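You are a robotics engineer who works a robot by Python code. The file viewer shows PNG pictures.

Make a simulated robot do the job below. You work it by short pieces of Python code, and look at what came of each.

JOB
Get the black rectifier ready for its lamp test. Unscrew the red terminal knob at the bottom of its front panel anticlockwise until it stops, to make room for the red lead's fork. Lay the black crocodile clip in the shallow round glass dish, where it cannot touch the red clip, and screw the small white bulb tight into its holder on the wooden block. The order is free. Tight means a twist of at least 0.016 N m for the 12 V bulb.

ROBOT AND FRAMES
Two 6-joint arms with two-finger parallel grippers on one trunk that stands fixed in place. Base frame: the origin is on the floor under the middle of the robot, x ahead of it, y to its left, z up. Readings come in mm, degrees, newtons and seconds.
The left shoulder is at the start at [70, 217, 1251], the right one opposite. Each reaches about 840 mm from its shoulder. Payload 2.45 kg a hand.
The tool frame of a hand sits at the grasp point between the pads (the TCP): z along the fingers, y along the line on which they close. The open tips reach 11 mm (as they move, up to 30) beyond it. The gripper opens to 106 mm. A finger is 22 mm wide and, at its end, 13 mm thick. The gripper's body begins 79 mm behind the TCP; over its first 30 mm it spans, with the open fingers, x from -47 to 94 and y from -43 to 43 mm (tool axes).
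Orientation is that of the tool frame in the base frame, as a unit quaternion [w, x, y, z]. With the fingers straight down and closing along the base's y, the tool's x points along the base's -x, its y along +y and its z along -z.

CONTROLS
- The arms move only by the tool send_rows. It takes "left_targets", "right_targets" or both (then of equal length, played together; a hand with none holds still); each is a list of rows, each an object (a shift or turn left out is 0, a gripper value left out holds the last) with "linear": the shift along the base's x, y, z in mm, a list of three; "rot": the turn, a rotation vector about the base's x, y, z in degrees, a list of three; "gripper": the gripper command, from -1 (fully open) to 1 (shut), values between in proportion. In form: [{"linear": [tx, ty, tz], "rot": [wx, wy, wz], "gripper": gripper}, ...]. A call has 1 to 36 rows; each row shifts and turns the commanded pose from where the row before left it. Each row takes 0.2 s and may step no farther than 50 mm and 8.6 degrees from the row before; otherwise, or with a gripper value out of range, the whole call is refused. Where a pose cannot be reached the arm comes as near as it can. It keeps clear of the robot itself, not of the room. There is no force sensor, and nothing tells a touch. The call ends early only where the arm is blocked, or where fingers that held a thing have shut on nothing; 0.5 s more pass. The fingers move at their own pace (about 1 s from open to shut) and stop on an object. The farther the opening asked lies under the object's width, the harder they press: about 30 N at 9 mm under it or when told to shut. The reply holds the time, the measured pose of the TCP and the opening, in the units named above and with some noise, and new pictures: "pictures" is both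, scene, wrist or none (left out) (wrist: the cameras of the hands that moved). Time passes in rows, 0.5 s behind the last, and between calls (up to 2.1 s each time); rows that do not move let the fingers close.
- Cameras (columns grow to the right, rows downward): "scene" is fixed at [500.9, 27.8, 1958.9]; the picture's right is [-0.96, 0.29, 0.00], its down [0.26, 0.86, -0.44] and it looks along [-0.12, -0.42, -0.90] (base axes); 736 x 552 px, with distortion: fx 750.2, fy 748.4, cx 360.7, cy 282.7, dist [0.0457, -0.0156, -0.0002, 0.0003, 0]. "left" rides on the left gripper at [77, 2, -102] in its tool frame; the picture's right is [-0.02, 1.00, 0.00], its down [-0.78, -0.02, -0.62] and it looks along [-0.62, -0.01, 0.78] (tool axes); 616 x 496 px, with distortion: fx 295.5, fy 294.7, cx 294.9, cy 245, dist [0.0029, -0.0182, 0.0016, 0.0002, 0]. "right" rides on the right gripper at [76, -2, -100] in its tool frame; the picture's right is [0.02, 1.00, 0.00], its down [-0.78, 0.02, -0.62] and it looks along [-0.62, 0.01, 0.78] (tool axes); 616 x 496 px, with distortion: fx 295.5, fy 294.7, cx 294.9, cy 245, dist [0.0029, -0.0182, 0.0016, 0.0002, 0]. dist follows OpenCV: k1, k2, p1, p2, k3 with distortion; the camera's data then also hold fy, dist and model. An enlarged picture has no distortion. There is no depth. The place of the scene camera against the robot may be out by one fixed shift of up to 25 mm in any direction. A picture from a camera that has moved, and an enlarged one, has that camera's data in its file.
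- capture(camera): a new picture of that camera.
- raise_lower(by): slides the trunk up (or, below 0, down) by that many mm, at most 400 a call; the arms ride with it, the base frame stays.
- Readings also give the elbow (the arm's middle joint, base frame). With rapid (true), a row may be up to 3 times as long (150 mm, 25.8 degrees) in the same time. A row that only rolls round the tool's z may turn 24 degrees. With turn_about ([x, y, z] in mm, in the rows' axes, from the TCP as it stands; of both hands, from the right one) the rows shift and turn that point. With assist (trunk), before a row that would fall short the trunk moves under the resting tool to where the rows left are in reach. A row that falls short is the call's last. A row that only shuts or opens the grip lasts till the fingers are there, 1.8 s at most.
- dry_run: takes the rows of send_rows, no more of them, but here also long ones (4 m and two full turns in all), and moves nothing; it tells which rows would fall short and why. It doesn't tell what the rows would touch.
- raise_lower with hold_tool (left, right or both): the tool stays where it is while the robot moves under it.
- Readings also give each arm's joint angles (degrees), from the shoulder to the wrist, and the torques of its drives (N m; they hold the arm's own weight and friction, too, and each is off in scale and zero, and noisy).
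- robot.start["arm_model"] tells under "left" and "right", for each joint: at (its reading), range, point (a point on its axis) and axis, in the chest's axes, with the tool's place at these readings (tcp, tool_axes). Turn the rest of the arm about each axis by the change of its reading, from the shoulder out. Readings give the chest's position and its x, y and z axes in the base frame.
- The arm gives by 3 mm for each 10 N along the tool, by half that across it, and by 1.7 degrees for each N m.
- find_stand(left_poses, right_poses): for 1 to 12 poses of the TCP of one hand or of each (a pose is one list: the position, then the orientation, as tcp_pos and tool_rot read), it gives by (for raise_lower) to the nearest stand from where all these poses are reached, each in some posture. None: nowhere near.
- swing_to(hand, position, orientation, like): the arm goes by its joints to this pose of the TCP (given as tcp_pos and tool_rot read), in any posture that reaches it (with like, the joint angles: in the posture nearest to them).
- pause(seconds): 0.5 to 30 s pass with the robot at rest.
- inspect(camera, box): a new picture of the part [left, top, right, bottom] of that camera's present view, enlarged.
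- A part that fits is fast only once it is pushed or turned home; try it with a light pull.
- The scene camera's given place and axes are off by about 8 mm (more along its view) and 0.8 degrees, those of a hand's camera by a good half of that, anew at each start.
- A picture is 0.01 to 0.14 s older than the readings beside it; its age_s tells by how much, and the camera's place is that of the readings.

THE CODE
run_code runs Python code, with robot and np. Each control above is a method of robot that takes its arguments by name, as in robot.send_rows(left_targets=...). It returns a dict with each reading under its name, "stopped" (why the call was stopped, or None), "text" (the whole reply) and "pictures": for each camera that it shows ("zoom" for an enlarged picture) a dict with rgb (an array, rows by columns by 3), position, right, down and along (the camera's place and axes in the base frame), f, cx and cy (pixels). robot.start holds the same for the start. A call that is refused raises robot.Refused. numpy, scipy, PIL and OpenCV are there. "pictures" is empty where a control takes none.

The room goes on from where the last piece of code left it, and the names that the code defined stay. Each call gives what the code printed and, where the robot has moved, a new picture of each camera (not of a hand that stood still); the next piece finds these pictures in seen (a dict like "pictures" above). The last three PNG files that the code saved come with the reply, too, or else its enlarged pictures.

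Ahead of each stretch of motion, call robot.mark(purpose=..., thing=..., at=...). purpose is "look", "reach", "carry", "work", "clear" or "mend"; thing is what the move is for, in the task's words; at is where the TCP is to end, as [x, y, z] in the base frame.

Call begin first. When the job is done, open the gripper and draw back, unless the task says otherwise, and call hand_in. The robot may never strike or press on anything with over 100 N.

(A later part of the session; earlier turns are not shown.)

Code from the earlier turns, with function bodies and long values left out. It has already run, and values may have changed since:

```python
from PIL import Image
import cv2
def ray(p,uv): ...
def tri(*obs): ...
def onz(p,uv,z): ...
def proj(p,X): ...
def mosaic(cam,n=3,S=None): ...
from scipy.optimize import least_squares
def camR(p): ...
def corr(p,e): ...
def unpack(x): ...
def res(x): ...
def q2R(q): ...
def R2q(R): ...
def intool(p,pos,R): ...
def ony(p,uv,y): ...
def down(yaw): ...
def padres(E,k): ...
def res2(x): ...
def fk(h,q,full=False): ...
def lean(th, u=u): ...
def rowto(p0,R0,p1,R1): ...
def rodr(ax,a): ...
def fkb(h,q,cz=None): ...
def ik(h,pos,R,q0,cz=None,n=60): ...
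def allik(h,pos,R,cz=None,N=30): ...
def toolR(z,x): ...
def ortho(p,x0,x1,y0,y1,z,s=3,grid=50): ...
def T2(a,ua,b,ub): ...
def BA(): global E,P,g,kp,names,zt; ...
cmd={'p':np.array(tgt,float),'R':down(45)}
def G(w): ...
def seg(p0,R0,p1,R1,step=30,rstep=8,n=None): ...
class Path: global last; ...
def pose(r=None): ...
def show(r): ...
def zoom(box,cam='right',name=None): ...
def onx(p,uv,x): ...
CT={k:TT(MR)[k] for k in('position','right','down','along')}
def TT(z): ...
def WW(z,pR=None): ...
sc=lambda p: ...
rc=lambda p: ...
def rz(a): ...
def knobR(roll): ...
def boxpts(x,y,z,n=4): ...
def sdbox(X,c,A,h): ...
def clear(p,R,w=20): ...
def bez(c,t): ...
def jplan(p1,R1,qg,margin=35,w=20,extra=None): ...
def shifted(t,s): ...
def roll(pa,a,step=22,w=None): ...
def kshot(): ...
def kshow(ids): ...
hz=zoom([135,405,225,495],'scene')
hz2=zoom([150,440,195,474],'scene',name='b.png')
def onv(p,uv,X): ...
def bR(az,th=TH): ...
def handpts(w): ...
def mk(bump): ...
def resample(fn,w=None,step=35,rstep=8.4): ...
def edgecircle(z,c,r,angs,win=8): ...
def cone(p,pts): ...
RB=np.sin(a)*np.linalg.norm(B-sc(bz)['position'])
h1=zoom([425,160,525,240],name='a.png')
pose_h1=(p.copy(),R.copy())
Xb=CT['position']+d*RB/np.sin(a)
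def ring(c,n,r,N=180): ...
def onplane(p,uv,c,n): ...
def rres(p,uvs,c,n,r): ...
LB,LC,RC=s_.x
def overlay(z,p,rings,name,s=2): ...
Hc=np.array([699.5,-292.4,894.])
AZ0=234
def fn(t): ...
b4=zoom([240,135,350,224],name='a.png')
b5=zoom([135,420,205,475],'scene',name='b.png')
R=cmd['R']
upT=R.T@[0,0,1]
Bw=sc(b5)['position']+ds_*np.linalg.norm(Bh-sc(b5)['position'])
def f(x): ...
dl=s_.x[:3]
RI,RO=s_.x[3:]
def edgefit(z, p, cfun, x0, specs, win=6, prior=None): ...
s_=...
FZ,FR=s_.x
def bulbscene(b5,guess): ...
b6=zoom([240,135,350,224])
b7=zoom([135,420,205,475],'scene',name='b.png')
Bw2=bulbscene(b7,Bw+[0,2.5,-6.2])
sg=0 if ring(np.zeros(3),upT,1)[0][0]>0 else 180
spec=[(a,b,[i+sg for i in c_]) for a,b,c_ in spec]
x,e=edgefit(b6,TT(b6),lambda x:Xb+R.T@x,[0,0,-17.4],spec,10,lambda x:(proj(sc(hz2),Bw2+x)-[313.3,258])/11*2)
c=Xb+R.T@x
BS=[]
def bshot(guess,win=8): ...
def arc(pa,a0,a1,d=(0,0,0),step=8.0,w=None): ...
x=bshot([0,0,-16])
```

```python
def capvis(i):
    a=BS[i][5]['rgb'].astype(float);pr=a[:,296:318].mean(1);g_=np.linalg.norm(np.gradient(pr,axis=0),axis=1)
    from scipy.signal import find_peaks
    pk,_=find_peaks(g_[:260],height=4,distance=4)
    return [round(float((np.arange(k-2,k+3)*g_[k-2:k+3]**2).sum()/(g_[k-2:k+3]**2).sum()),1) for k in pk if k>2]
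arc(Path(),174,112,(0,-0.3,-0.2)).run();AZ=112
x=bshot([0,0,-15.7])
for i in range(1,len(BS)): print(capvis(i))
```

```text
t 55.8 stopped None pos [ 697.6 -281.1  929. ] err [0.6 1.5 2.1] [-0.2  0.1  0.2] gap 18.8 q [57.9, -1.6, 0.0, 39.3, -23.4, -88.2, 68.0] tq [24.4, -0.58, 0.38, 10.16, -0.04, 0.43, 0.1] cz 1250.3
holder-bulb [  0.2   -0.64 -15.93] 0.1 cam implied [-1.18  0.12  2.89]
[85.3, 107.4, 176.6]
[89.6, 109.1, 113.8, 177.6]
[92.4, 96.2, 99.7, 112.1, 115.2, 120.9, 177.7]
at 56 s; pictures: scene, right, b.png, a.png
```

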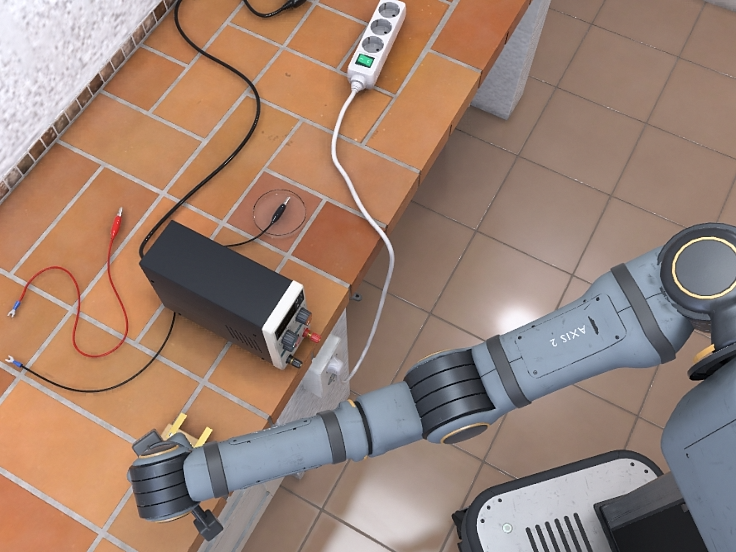

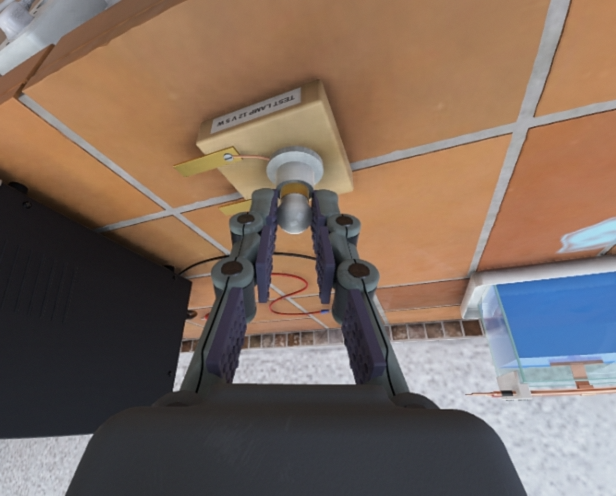

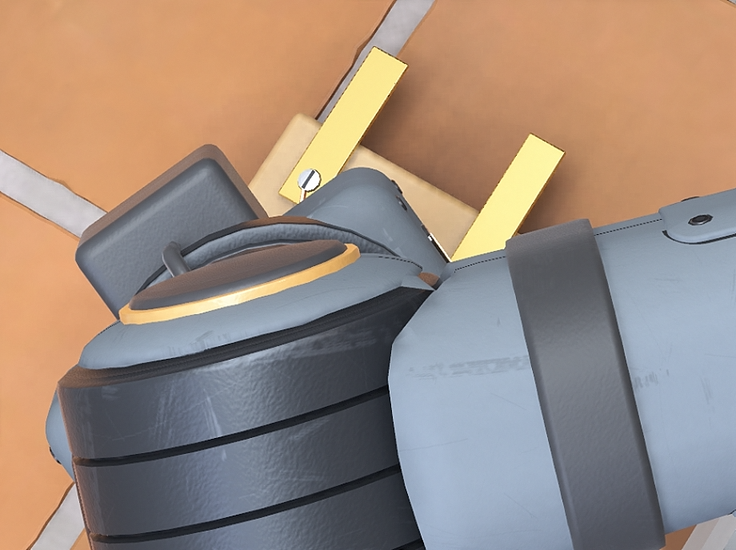

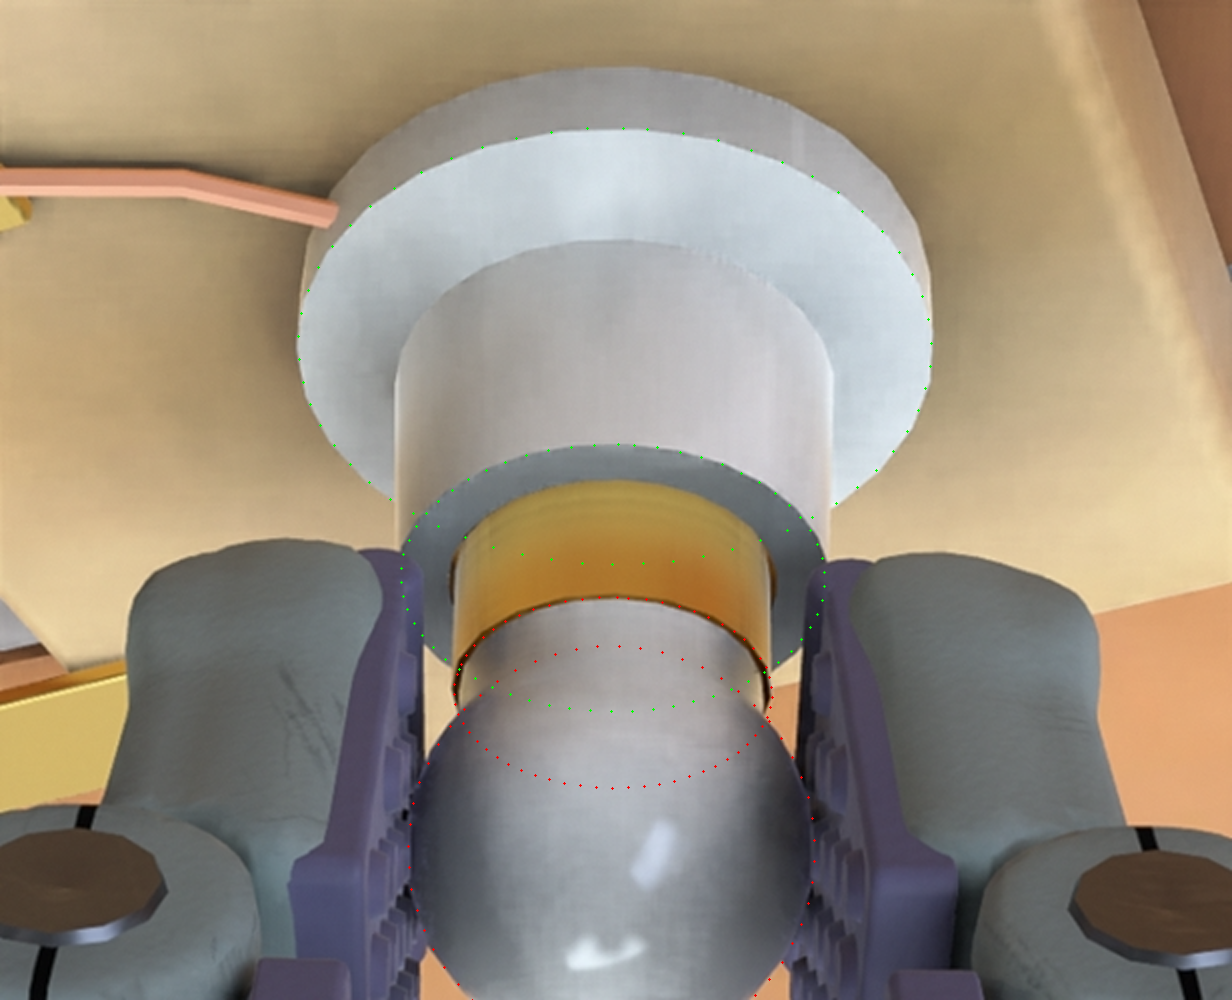

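```python
pa_=Path().to(cmd['p']+[0,0,1.2],n=1).grip(28);arc(pa_,112,238,(0,3.0,1.0),8.4);pa_.run()
def freebulb():
    z=zoom([245,165,345,245],name='a.png')
    best=None
    for dx in (-12,0,12):
        for dy in (-14,0,14):
            c=np.array([306.+dx,319.+dy]);r=109
            for wn in (12,6,3):
                pts=edgecircle(z,c,r,range(-30,211,4),wn);d,a=cone(TT(z),pts);X=CT['position']+d*RB/np.sin(a);c=proj(TT(z),X);r=np.tan(a)*z['f']*1.008
            e=np.mean(np.abs([np.arccos(ray(TT(z),uv)[1]@d)-a for uv in pts]))*z['f']
            if best is None or e<best[0]: best=(e,X,c,r)
    with np.printoptions(precision=2): print(best,'world offset',cmd['R']@(best[1]-Xb))
    return best[1]
X=freebulb();b7=zoom([135,420,205,475],'scene',name='b.png')
```

```text
t 60.1 stopped None pos [ 695.3 -295.5  929.3] err [-0.4  0.1  0.2] [-0.   0.1  0.1] gap 28.0 q [58.3, 15.5, 0.0, 36.7, 30.6, -87.4, -69.9] tq [25.5, 3.07, 0.39, 11.74, 0.33, 0.17, 0.0] cz 1250.4
(np.float64(0.37122340902855505), array([-1.74, -0.03, 22.91]), array([303.46, 327.8 ]), np.float64(111.20962242942048)) world offset [ 1.09  1.56 -0.1 ]
at 60 s; pictures: scene, right, a.png, b.png
```

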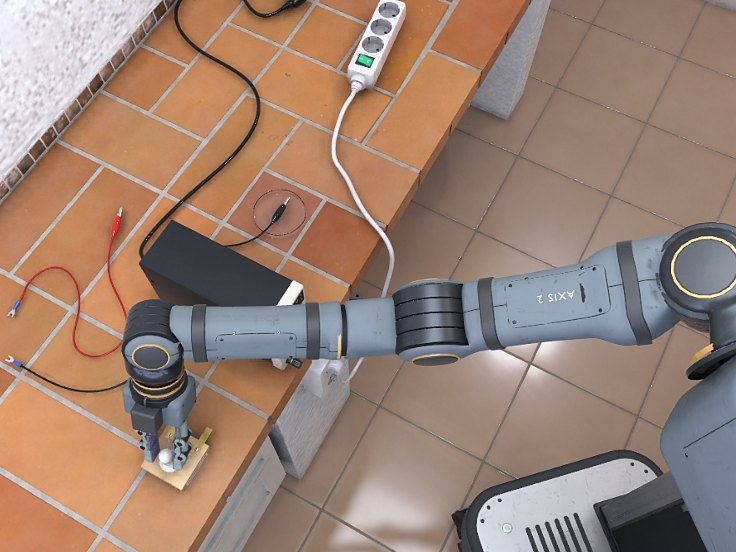

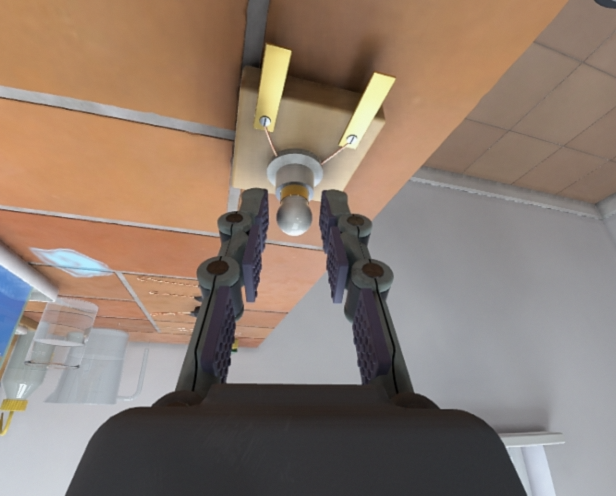

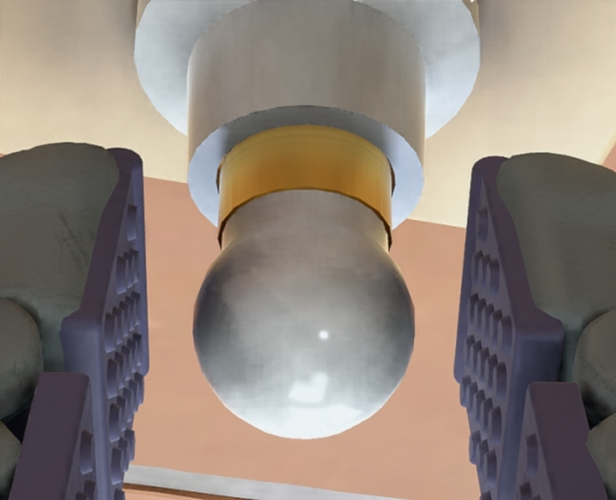

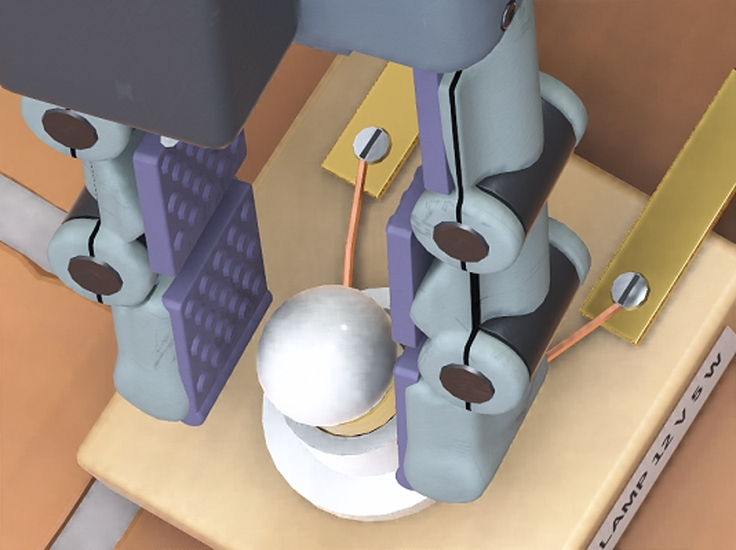

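```python
Xb=X.copy()
pa_=Path().grip(15.5).to(cmd['p']+[0,0,-1.6],n=1);arc(pa_,238,108,(0,-2.8,-0.8),8.4);pa_.run()
x=bshot([0,0,-15.1]);print(capvis(len(BS)-1))
```

```text
t 65.6 stopped None pos [ 700.4 -276.9  928.3] err [2.3 1.9 1.6] [-0.2  0.2  0.1] gap 18.1 q [61.9, -2.2, 0.0, 31.8, -24.2, -87.1, 73.7] tq [25.75, 1.24, 0.41, 11.96, -0.41, 0.0, -0.01] cz 1250.3
holder-bulb [  0.1    0.09 -15.01] 0.1 cam implied [1.6  0.91 1.71]
[109.4, 112.0, 118.4, 129.0, 132.4, 137.9, 187.9]
at 66 s; pictures: scene, right, b.png, a.png
```

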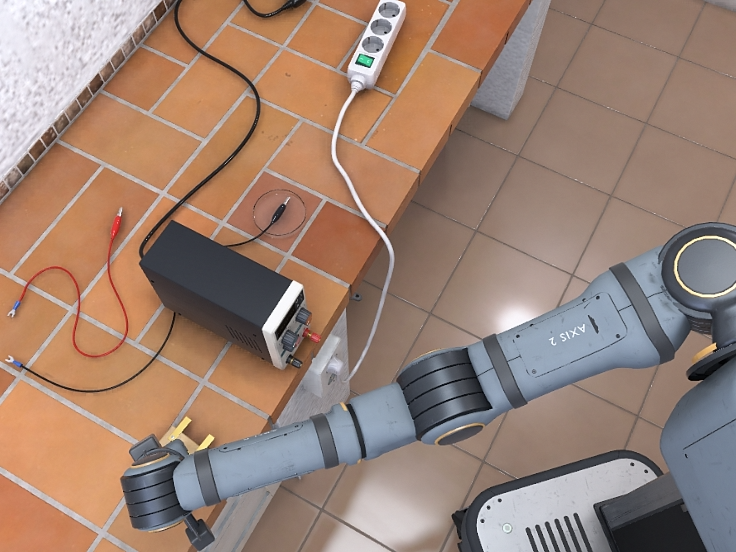

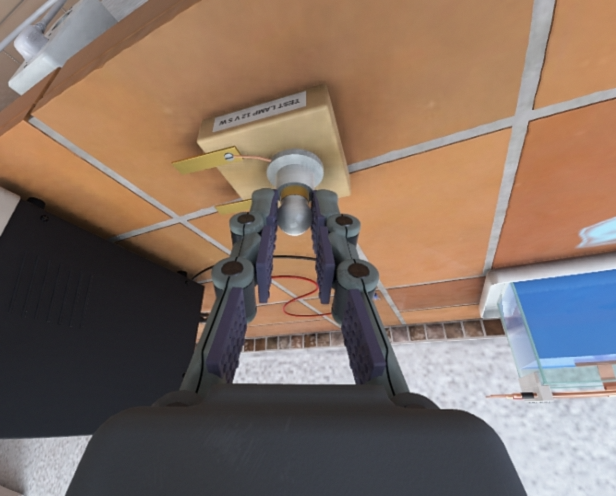

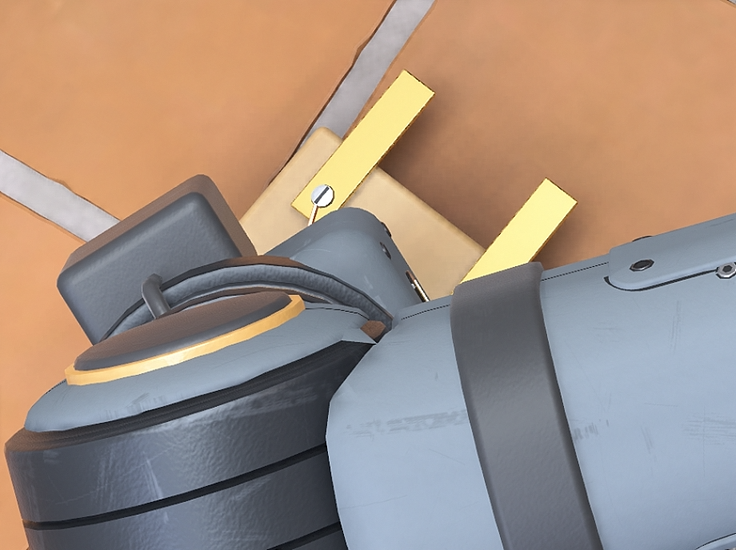

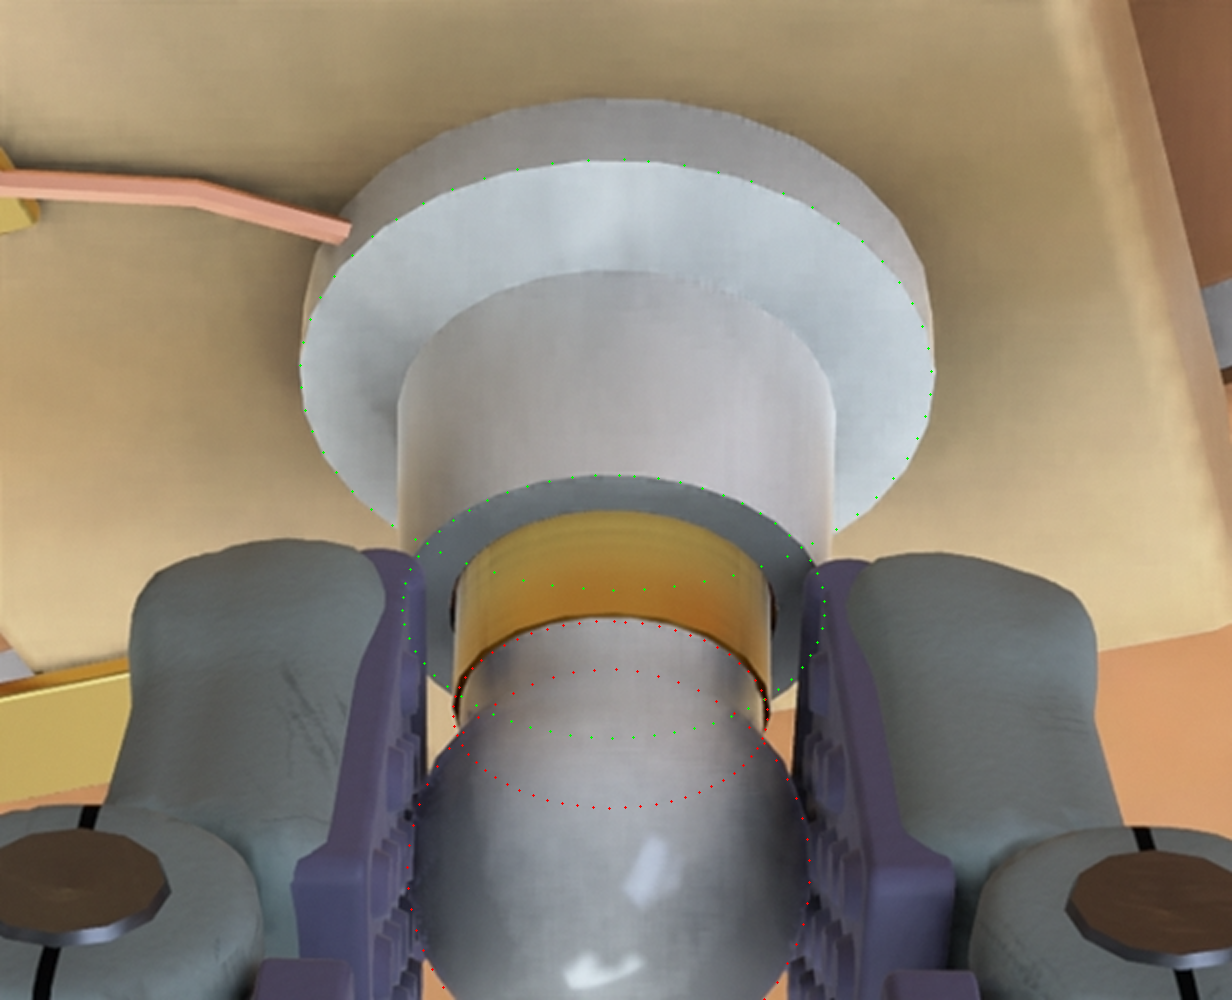

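```python
def tabs(z,uvs):
    X=np.array([onz(sc(z),uv,878.5) for uv in uvs]);d=X[-1]-X[0];return X,np.degrees(np.arctan2(d[1],d[0]))
print(tabs(hz,[(381,35),(568,140)]))
print(tabs(BS[3][1],[(374,47),(566,152)]))
print(tabs(BS[4][1],[(404,70),(578,202)]))
Image.fromarray(np.hstack([cv2.resize(BS[i][5]['rgb'][70:450,180:440],None,fx=2.2,fy=2.2,interpolation=cv2.INTER_CUBIC) for i in (1,3,4)])).save('a.png')
for h in range(1,5): print(BS[h][3]+BS[h][4]@Xb)
```

```text
(array([[ 672.7, -355.4,  878.5],
       [ 635.5, -318.4,  878.5]]), np.float64(135.2290178831074))
(array([[ 674.9, -353. ,  878.5],
       [ 636.5, -315.8,  878.5]]), np.float64(135.8581795451598))
(array([[ 669.1, -345.6,  878.5],
       [ 636.2, -303.5,  878.5]]), np.float64(128.0293909616878))
[ 701.6 -288.6  907.1]
[ 702.3 -290.9  906.9]
[ 701.  -292.7  906.7]
[ 701.5 -289.2  906.5]
at 66 s; pictures: a.png
```

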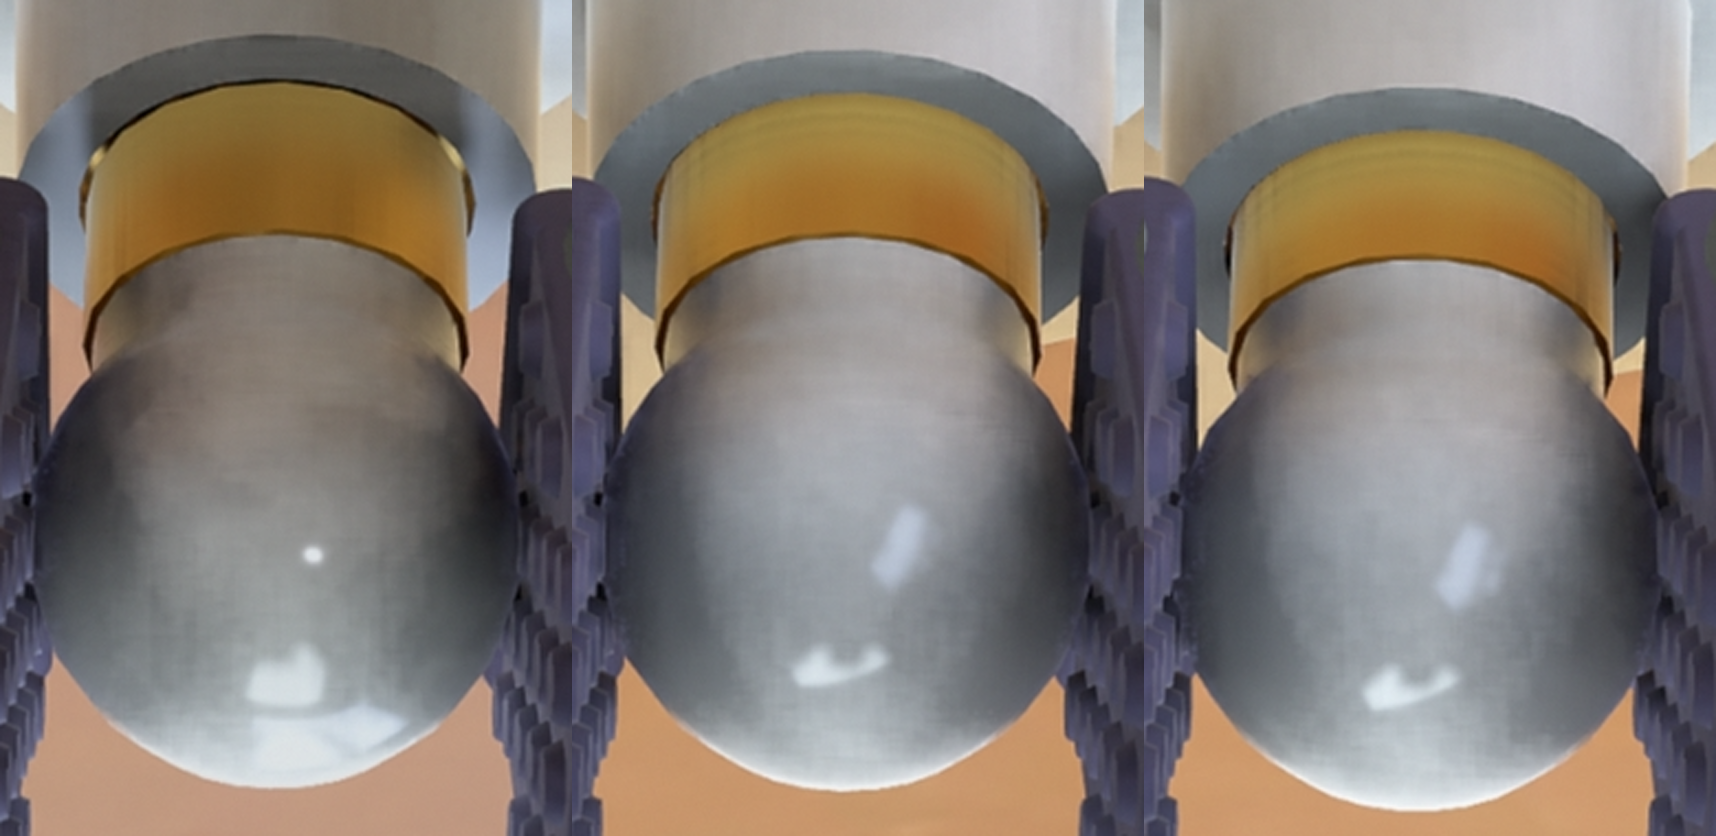

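```python
# socket depth from the earlier side view
w=WW(h1,pose_h1);c0=onz(w,(343,361),894.3)
s_=least_squares(lambda x:rres(w,[(300,386),(330,382),(370,370),(405,350)],c0-[0,0,x[0]],np.array([0,0,1.]),RI),[3]);print('depth',s_.x,s_.fun)
pa_=Path().grip(28);arc(pa_,108,237,(1.5,5.5,1.0),8.4);print(pa_.joints()[-1]);pa_.run()
X=freebulb();b7=zoom([130,405,230,495],'scene',name='b.png')
```

```text
depth [2.3] [ 0.1  0.1  0.  -0.3]
[ 59.9  14.9   0.   33.4  29.9 -85.6 -69.4   0. ]
t 70.1 stopped None pos [ 696.9 -292.1  928.3] err [-0.1  0.7  0.6] [0.  0.1 0.1] gap 27.5 q [58.3, 15.2, 0.0, 36.7, 30.4, -87.2, -68.7] tq [25.8, 2.64, 0.32, 11.39, 0.32, 0.11, -0.01] cz 1250.5
(np.float64(0.50590881913402), array([-2.73, -0.34, 23.94]), array([299.6 , 330.92]), np.float64(110.21132231050923)) world offset [ 0.97  0.94 -0.54]
at 70 s; pictures: scene, right, a.png, b.png
```

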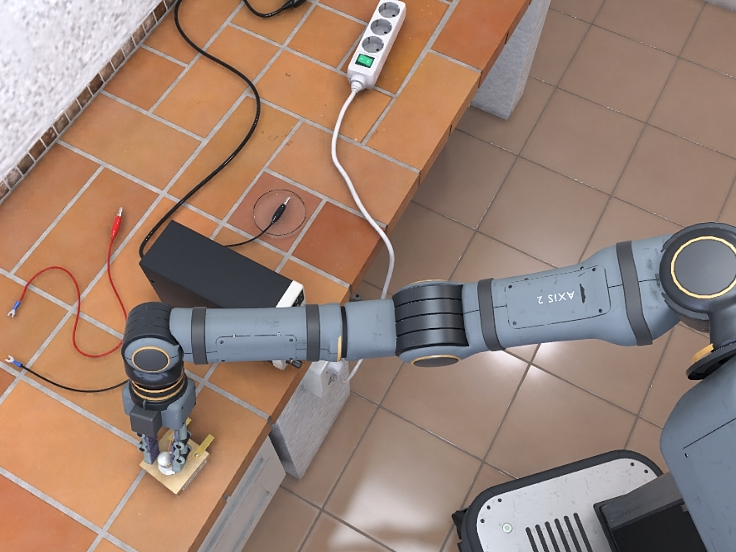

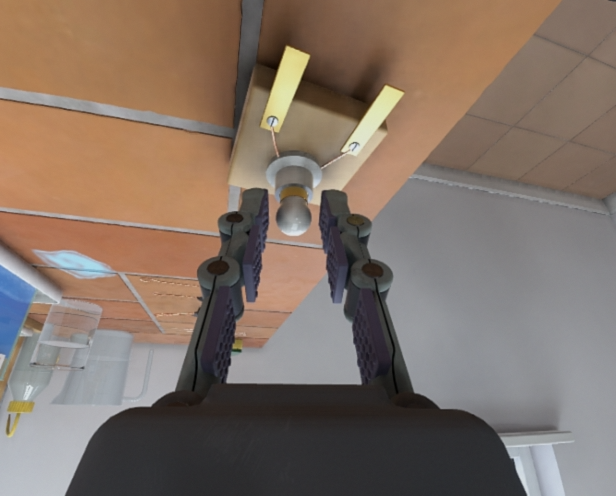

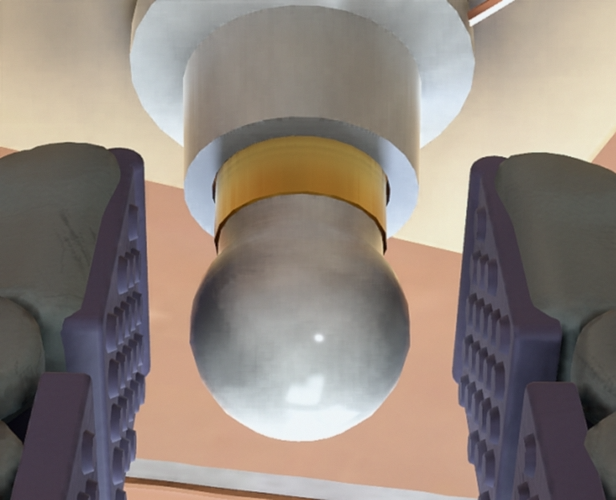

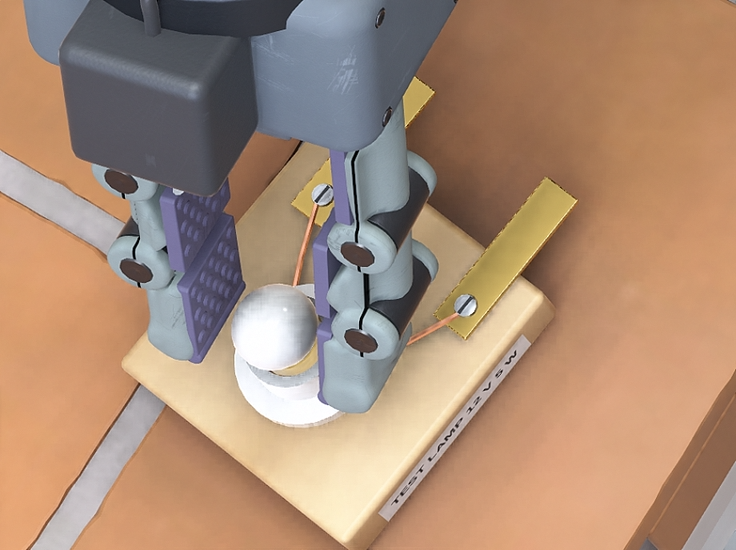

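```python
def blockyaw(z=None):
    # direction of the two brass tabs in the hand camera, laid on the block's top plane
    z=z or robot.capture(camera='right')['pictures']['right'];w=WW(z,(cmd['p'],cmd['R']));c=cmd['p']+cmd['R']@Xb
    zz=c[2]-15-17.5;out=[]
    return w,zz
def sceneyaw(b):
    im=ortho(sc(b),630,770,-360,-220,877,5,0);g_=cv2.GaussianBlur(im[...,1].astype(np.float32),(0,0),1.5)
    gx,gy=cv2.Scharr(g_,-1,1,0),cv2.Scharr(g_,-1,0,1);m=np.hypot(gx,gy);a=np.degrees(np.arctan2(-gy,gx))%90
    hsv=cv2.cvtColor(im,cv2.COLOR_RGB2HSV);wood=((hsv[...,0]>17)&(hsv[...,0]<32)&(hsv[...,1]>55)).astype(np.uint8);grey=(hsv[...,1]<50)|(hsv[...,0]>60)
    k=(cv2.dilate(wood,np.ones((5,5)))>0)&~(cv2.dilate(grey.astype(np.uint8),np.ones((9,9)))>0)&(m>100)
    h,e=np.histogram(a[k],np.arange(0,90.1,1),weights=m[k]);c=e[np.argmax(np.convolve(h,[1,2,3,2,1],'same'))]+.5
    for i in range(3):
        j=k&(np.abs(a-c)<4);c=np.average(a[j],weights=m[j])
    return round(float(c),1)
print('start',sceneyaw(hz),'now',sceneyaw(b7))
pa_=Path().grip(15.5).to(cmd['p']+[0,0,-2.8],n=1);arc(pa_,237,217,(-0.3,-0.7,-0.1),7);pa_.run()
x=bshot([0,0,-15]);print(capvis(len(BS)-1),sceneyaw(BS[-1][1]))
```

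```text
start 44.9 now 37.9
t 72.4 stopped None pos [ 693.1 -291.4  928.5] err [-0.9 -0.5  3.7] [-0.  -0.   0.2] gap 18.9 q [48.2, 14.7, 0.0, 54.8, 27.1, -86.3, -44.3] tq [21.06, 4.46, 0.34, 10.48, 0.11, -0.1, 0.06] cz 1250.5
holder-bulb [  1.4    1.06 -15.29] 0.11 cam implied [ 0.24 -1.72  2.99]
[9.0, 120.8, 140.0, 144.7, 148.9, 197.0] 37.4
at 72 s; pictures: scene, right, b.png, a.png
```

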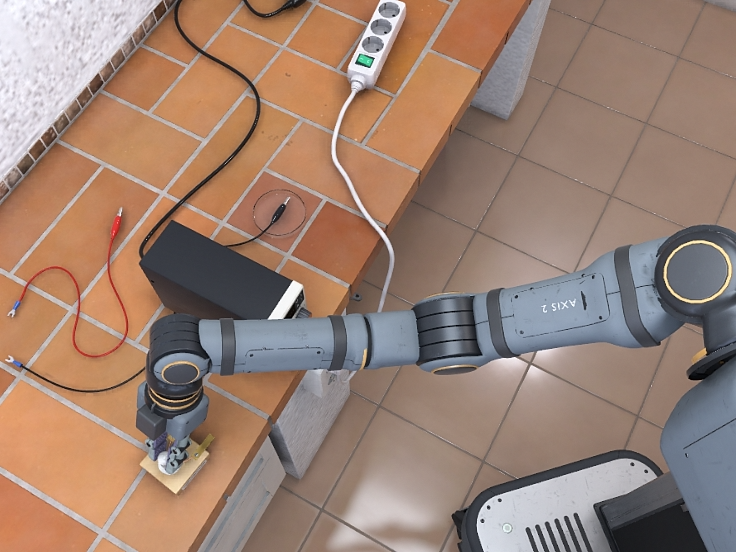

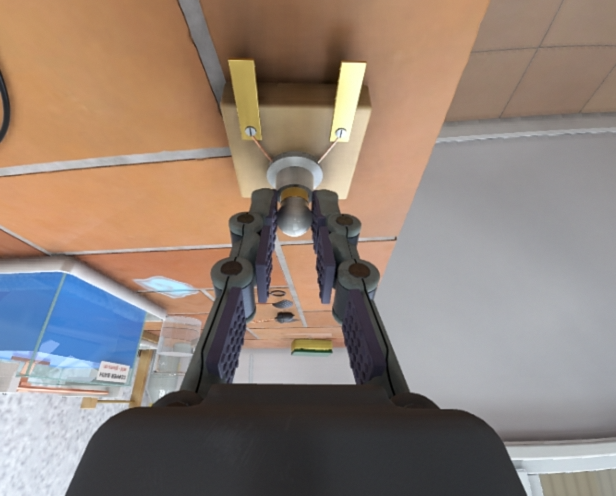

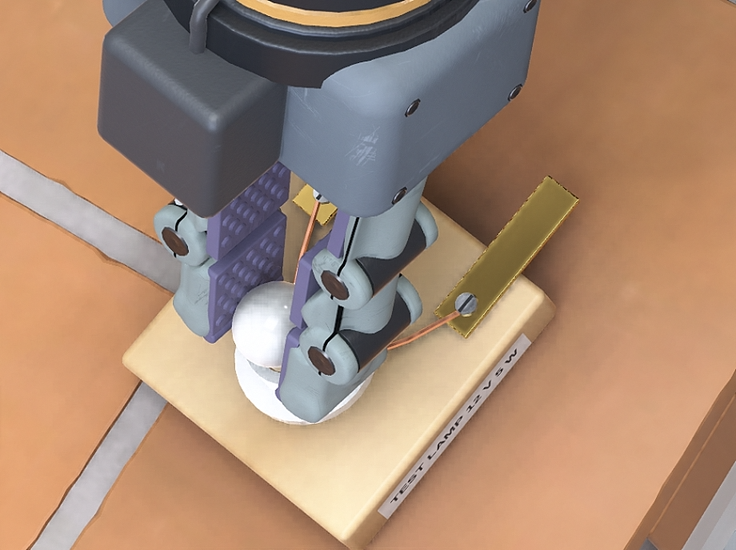

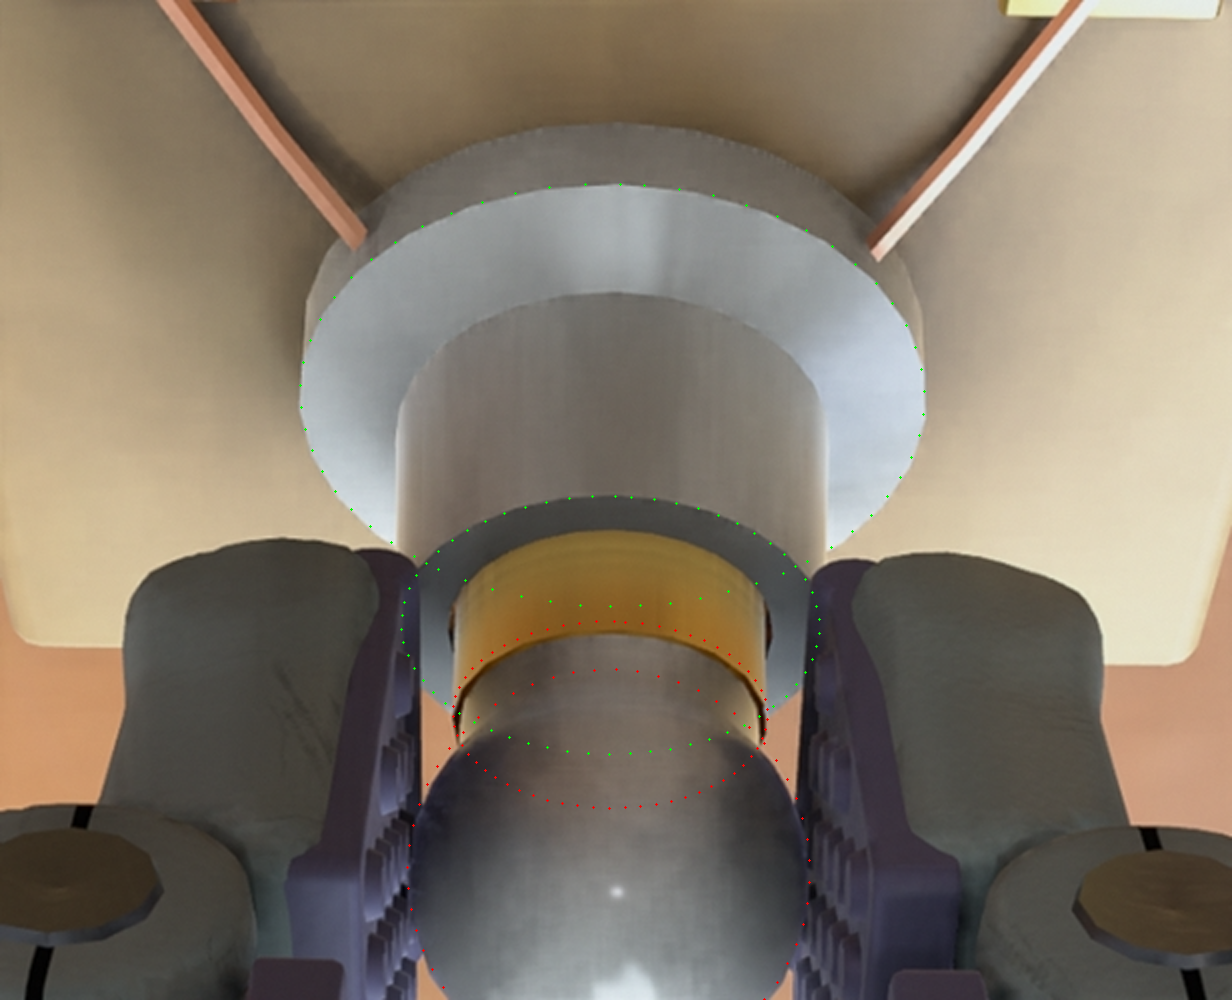

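```python
arc(Path(),217,165,(-1.2,-2.2,-0.2),8.4).run()
x=bshot([1,0,-15]);print(capvis(len(BS)-1),sceneyaw(BS[-1][1]))
```

```text
t 74.6 stopped None pos [ 690.2 -283.4  928. ] err [-0.8  0.3  3.4] [-0.1  0.   0.1] gap 18.9 q [41.6, 5.7, 0.0, 67.6, -0.7, -85.7, 12.0] tq [21.28, 0.57, 0.26, 10.29, 0.1, 0.03, 0.08] cz 1250.4
holder-bulb [  1.71  -0.46 -14.9 ] 0.09 cam implied [-0.28 -0.08  3.2 ]
[12.2, 124.6, 139.4, 143.8, 148.4, 153.0, 198.1] 36.5
at 75 s; pictures: scene, right, b.png, a.png
```

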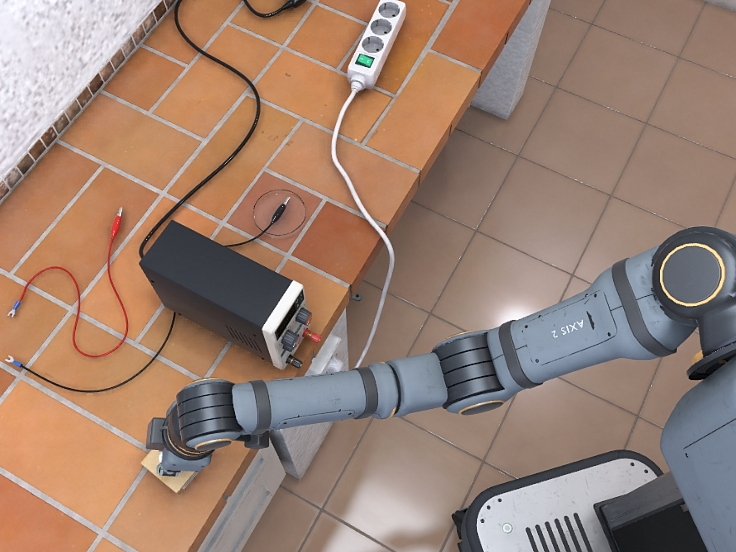

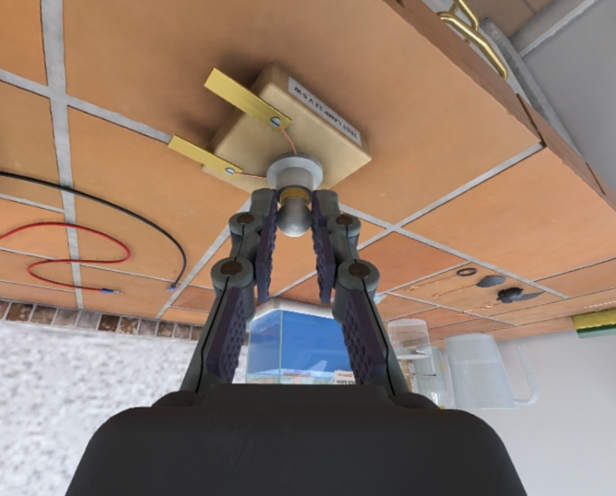

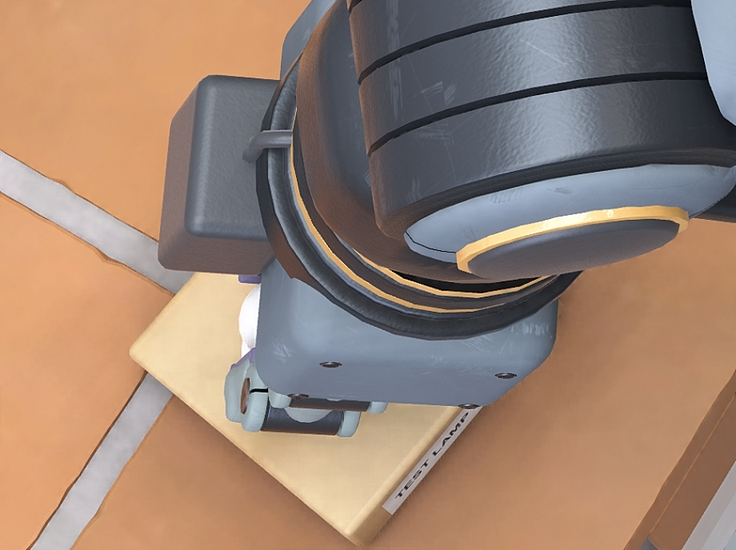

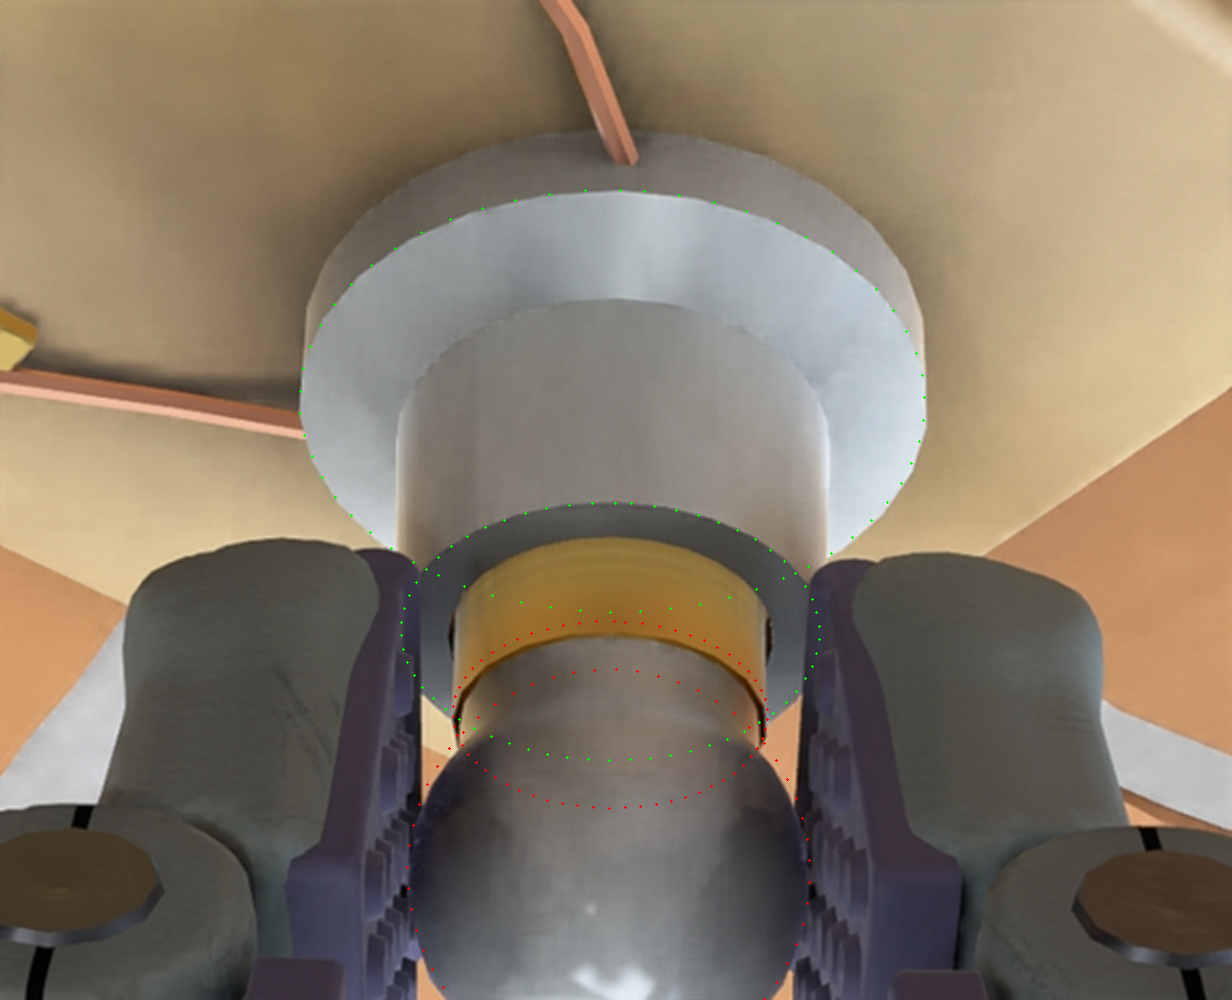

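```python
arc(Path(),165,108,(-1.0,-1.5,-0.5),8.4).run()
x=bshot([0.5,-1,-14.6]);print(capvis(len(BS)-1),sceneyaw(BS[-1][1]))
```

```text
t 76.9 stopped None pos [ 698.  -276.6  926. ] err [0.9 1.1 1.9] [-0.2  0.  -0.1] gap 18.9 q [60.7, -2.3, 0.0, 33.6, -24.4, -87.5, 73.7] tq [24.31, -0.71, 0.34, 9.87, -0.09, 0.15, 0.1] cz 1250.3
holder-bulb [  0.52  -1.4  -12.91] 0.1 cam implied [-0.37 -0.16  2.58]
[27.5, 141.4, 144.2, 160.2, 168.8, 212.7] 37.1
at 77 s; pictures: scene, right, b.png, a.png
```

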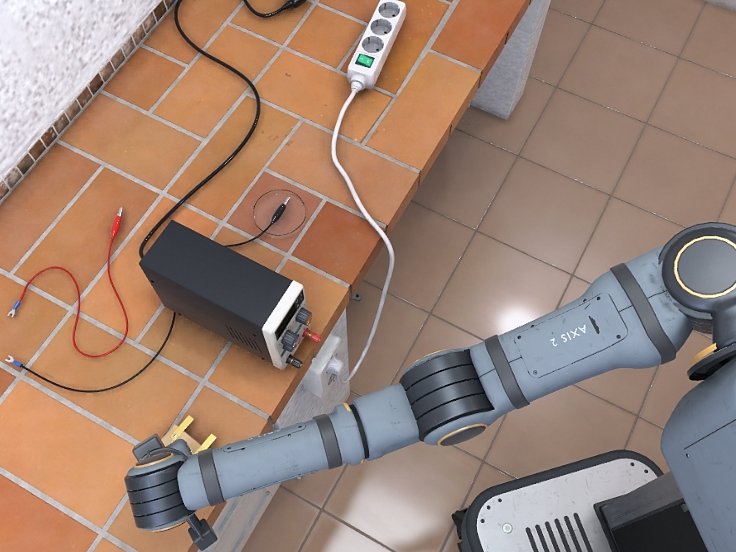

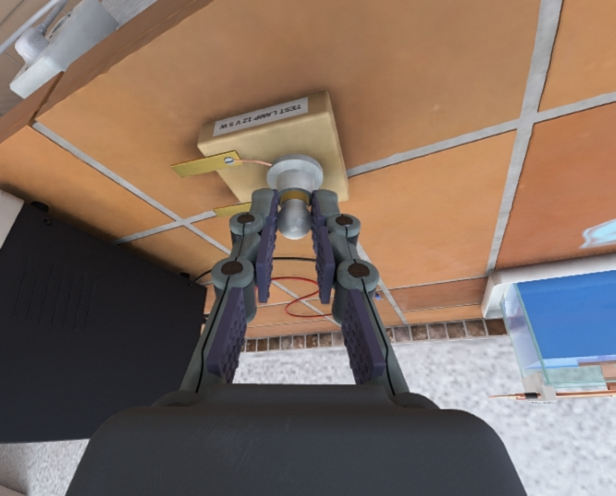

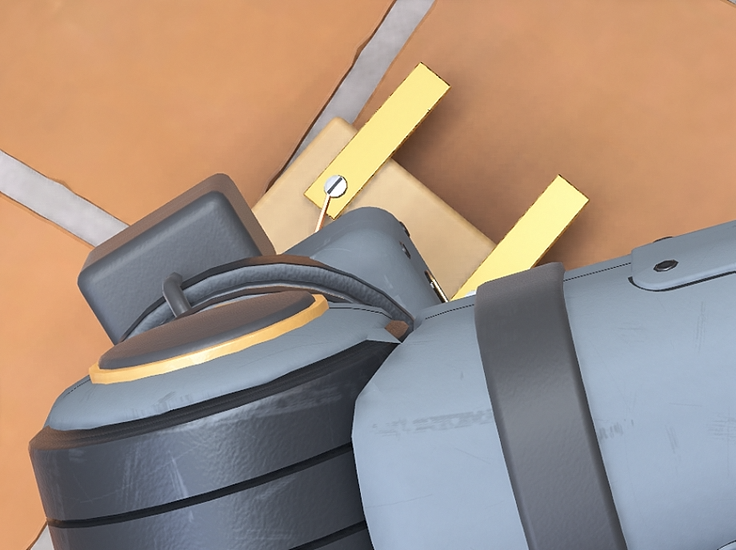

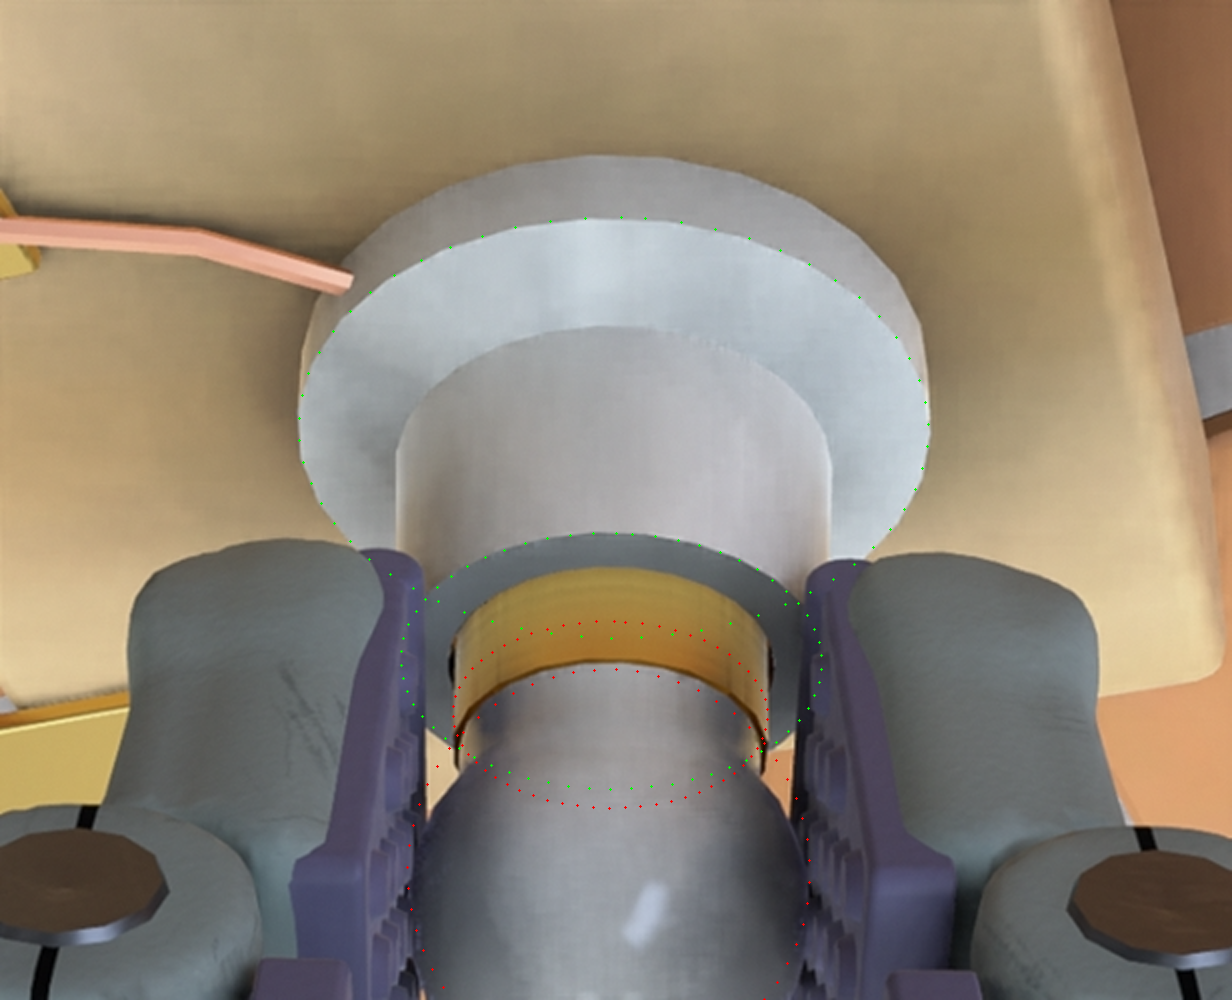

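```python
def capphase(z,v0,plot=None):
    p=TT(z);im=cv2.GaussianBlur(z['rgb'].astype(np.float32),(0,0),0.7)[...,2]
    c=Xb-upT*LC
    for it in range(5): c=c+upT*(v0-proj(p,ring(c,upT,RC-0.2)[0])[1])/9.6
    A=np.arange(-80,81,1.);a_=ring(np.zeros(3),upT,1)[0];b_=np.cross(upT,a_)
    for it in range(3):
        rr=[]
        for t in np.radians(A):
            rs=np.arange(RC-1.0,RC+0.5,0.02);dv=a_*np.cos(t)+b_*np.sin(t);q0,q1=proj(p,c+rs[0]*dv),proj(p,c+rs[-1]*dv);Q=np.linspace(q0,q1,len(rs)).astype(np.float32)
            pr=cv2.remap(im,Q[None,:,0].copy(),Q[None,:,1].copy(),cv2.INTER_CUBIC)[0];g_=np.maximum(-np.gradient(pr),0);g_=np.maximum(g_-g_.max()*.5,0);rr.append((rs*g_).sum()/(g_.sum()+1e-9))
        rr=np.array(rr);t=np.radians(A);M=np.c_[np.ones_like(t),np.cos(t),np.sin(t)];k=np.linalg.lstsq(M,rr,rcond=None)[0];c=c+a_*k[1]+b_*k[2]
    M=np.c_[M,np.cos(2*t),np.sin(2*t)];e=rr-M@np.linalg.lstsq(M,rr,rcond=None)[0]
    F={N:np.mean(e*np.exp(1j*N*t)) for N in range(10,34)};N=max(F,key=lambda n:abs(F[n]))
    return N,{n:(round(abs(F[n])*2,3),round(float(np.degrees(np.angle(F[n]))/n),1)) for n in (16,18,20,24)}
for i in range(1,len(BS)): print(i,capphase(BS[i][5],capvis(i)[-1]))
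Image.fromarray(np.vstack([cv2.resize(BS[i][5]['rgb'][int(capvis(i)[-1])-20:int(capvis(i)[-1])+70,205:410],None,fx=5,fy=5,interpolation=cv2.INTER_CUBIC) for i in (5,6,7)])).save('a.png')
```

```text
1 (24, {16: (np.float64(0.002), -10.9), 18: (np.float64(0.008), -0.8), 20: (np.float64(0.006), 6.9), 24: (np.float64(0.02), -0.7)})
2 (24, {16: (np.float64(0.004), 10.3), 18: (np.float64(0.008), -0.9), 20: (np.float64(0.002), -3.6), 24: (np.float64(0.023), -0.4)})
3 (24, {16: (np.float64(0.004), 11.2), 18: (np.float64(0.008), 0.9), 20: (np.float64(0.004), 4.7), 24: (np.float64(0.024), -0.5)})
4 (24, {16: (np.float64(0.005), 3.9), 18: (np.float64(0.002), -7.4), 20: (np.float64(0.002), -0.2), 24: (np.float64(0.022), -6.1)})
5 (24, {16: (np.float64(0.004), -10.3), 18: (np.float64(0.011), -3.6), 20: (np.float64(0.003), -7.9), 24: (np.float64(0.025), 0.2)})
6 (24, {16: (np.float64(0.005), 8.8), 18: (np.float64(0.006), -3.3), 20: (np.float64(0.001), 4.7), 24: (np.float64(0.021), -0.1)})
7 (24, {16: (np.float64(0.004), 3.3), 18: (np.float64(0.004), -6.7), 20: (np.float64(0.003), -8.4), 24: (np.float64(0.02), -3.5)})
at 77 s; pictures: a.png
```

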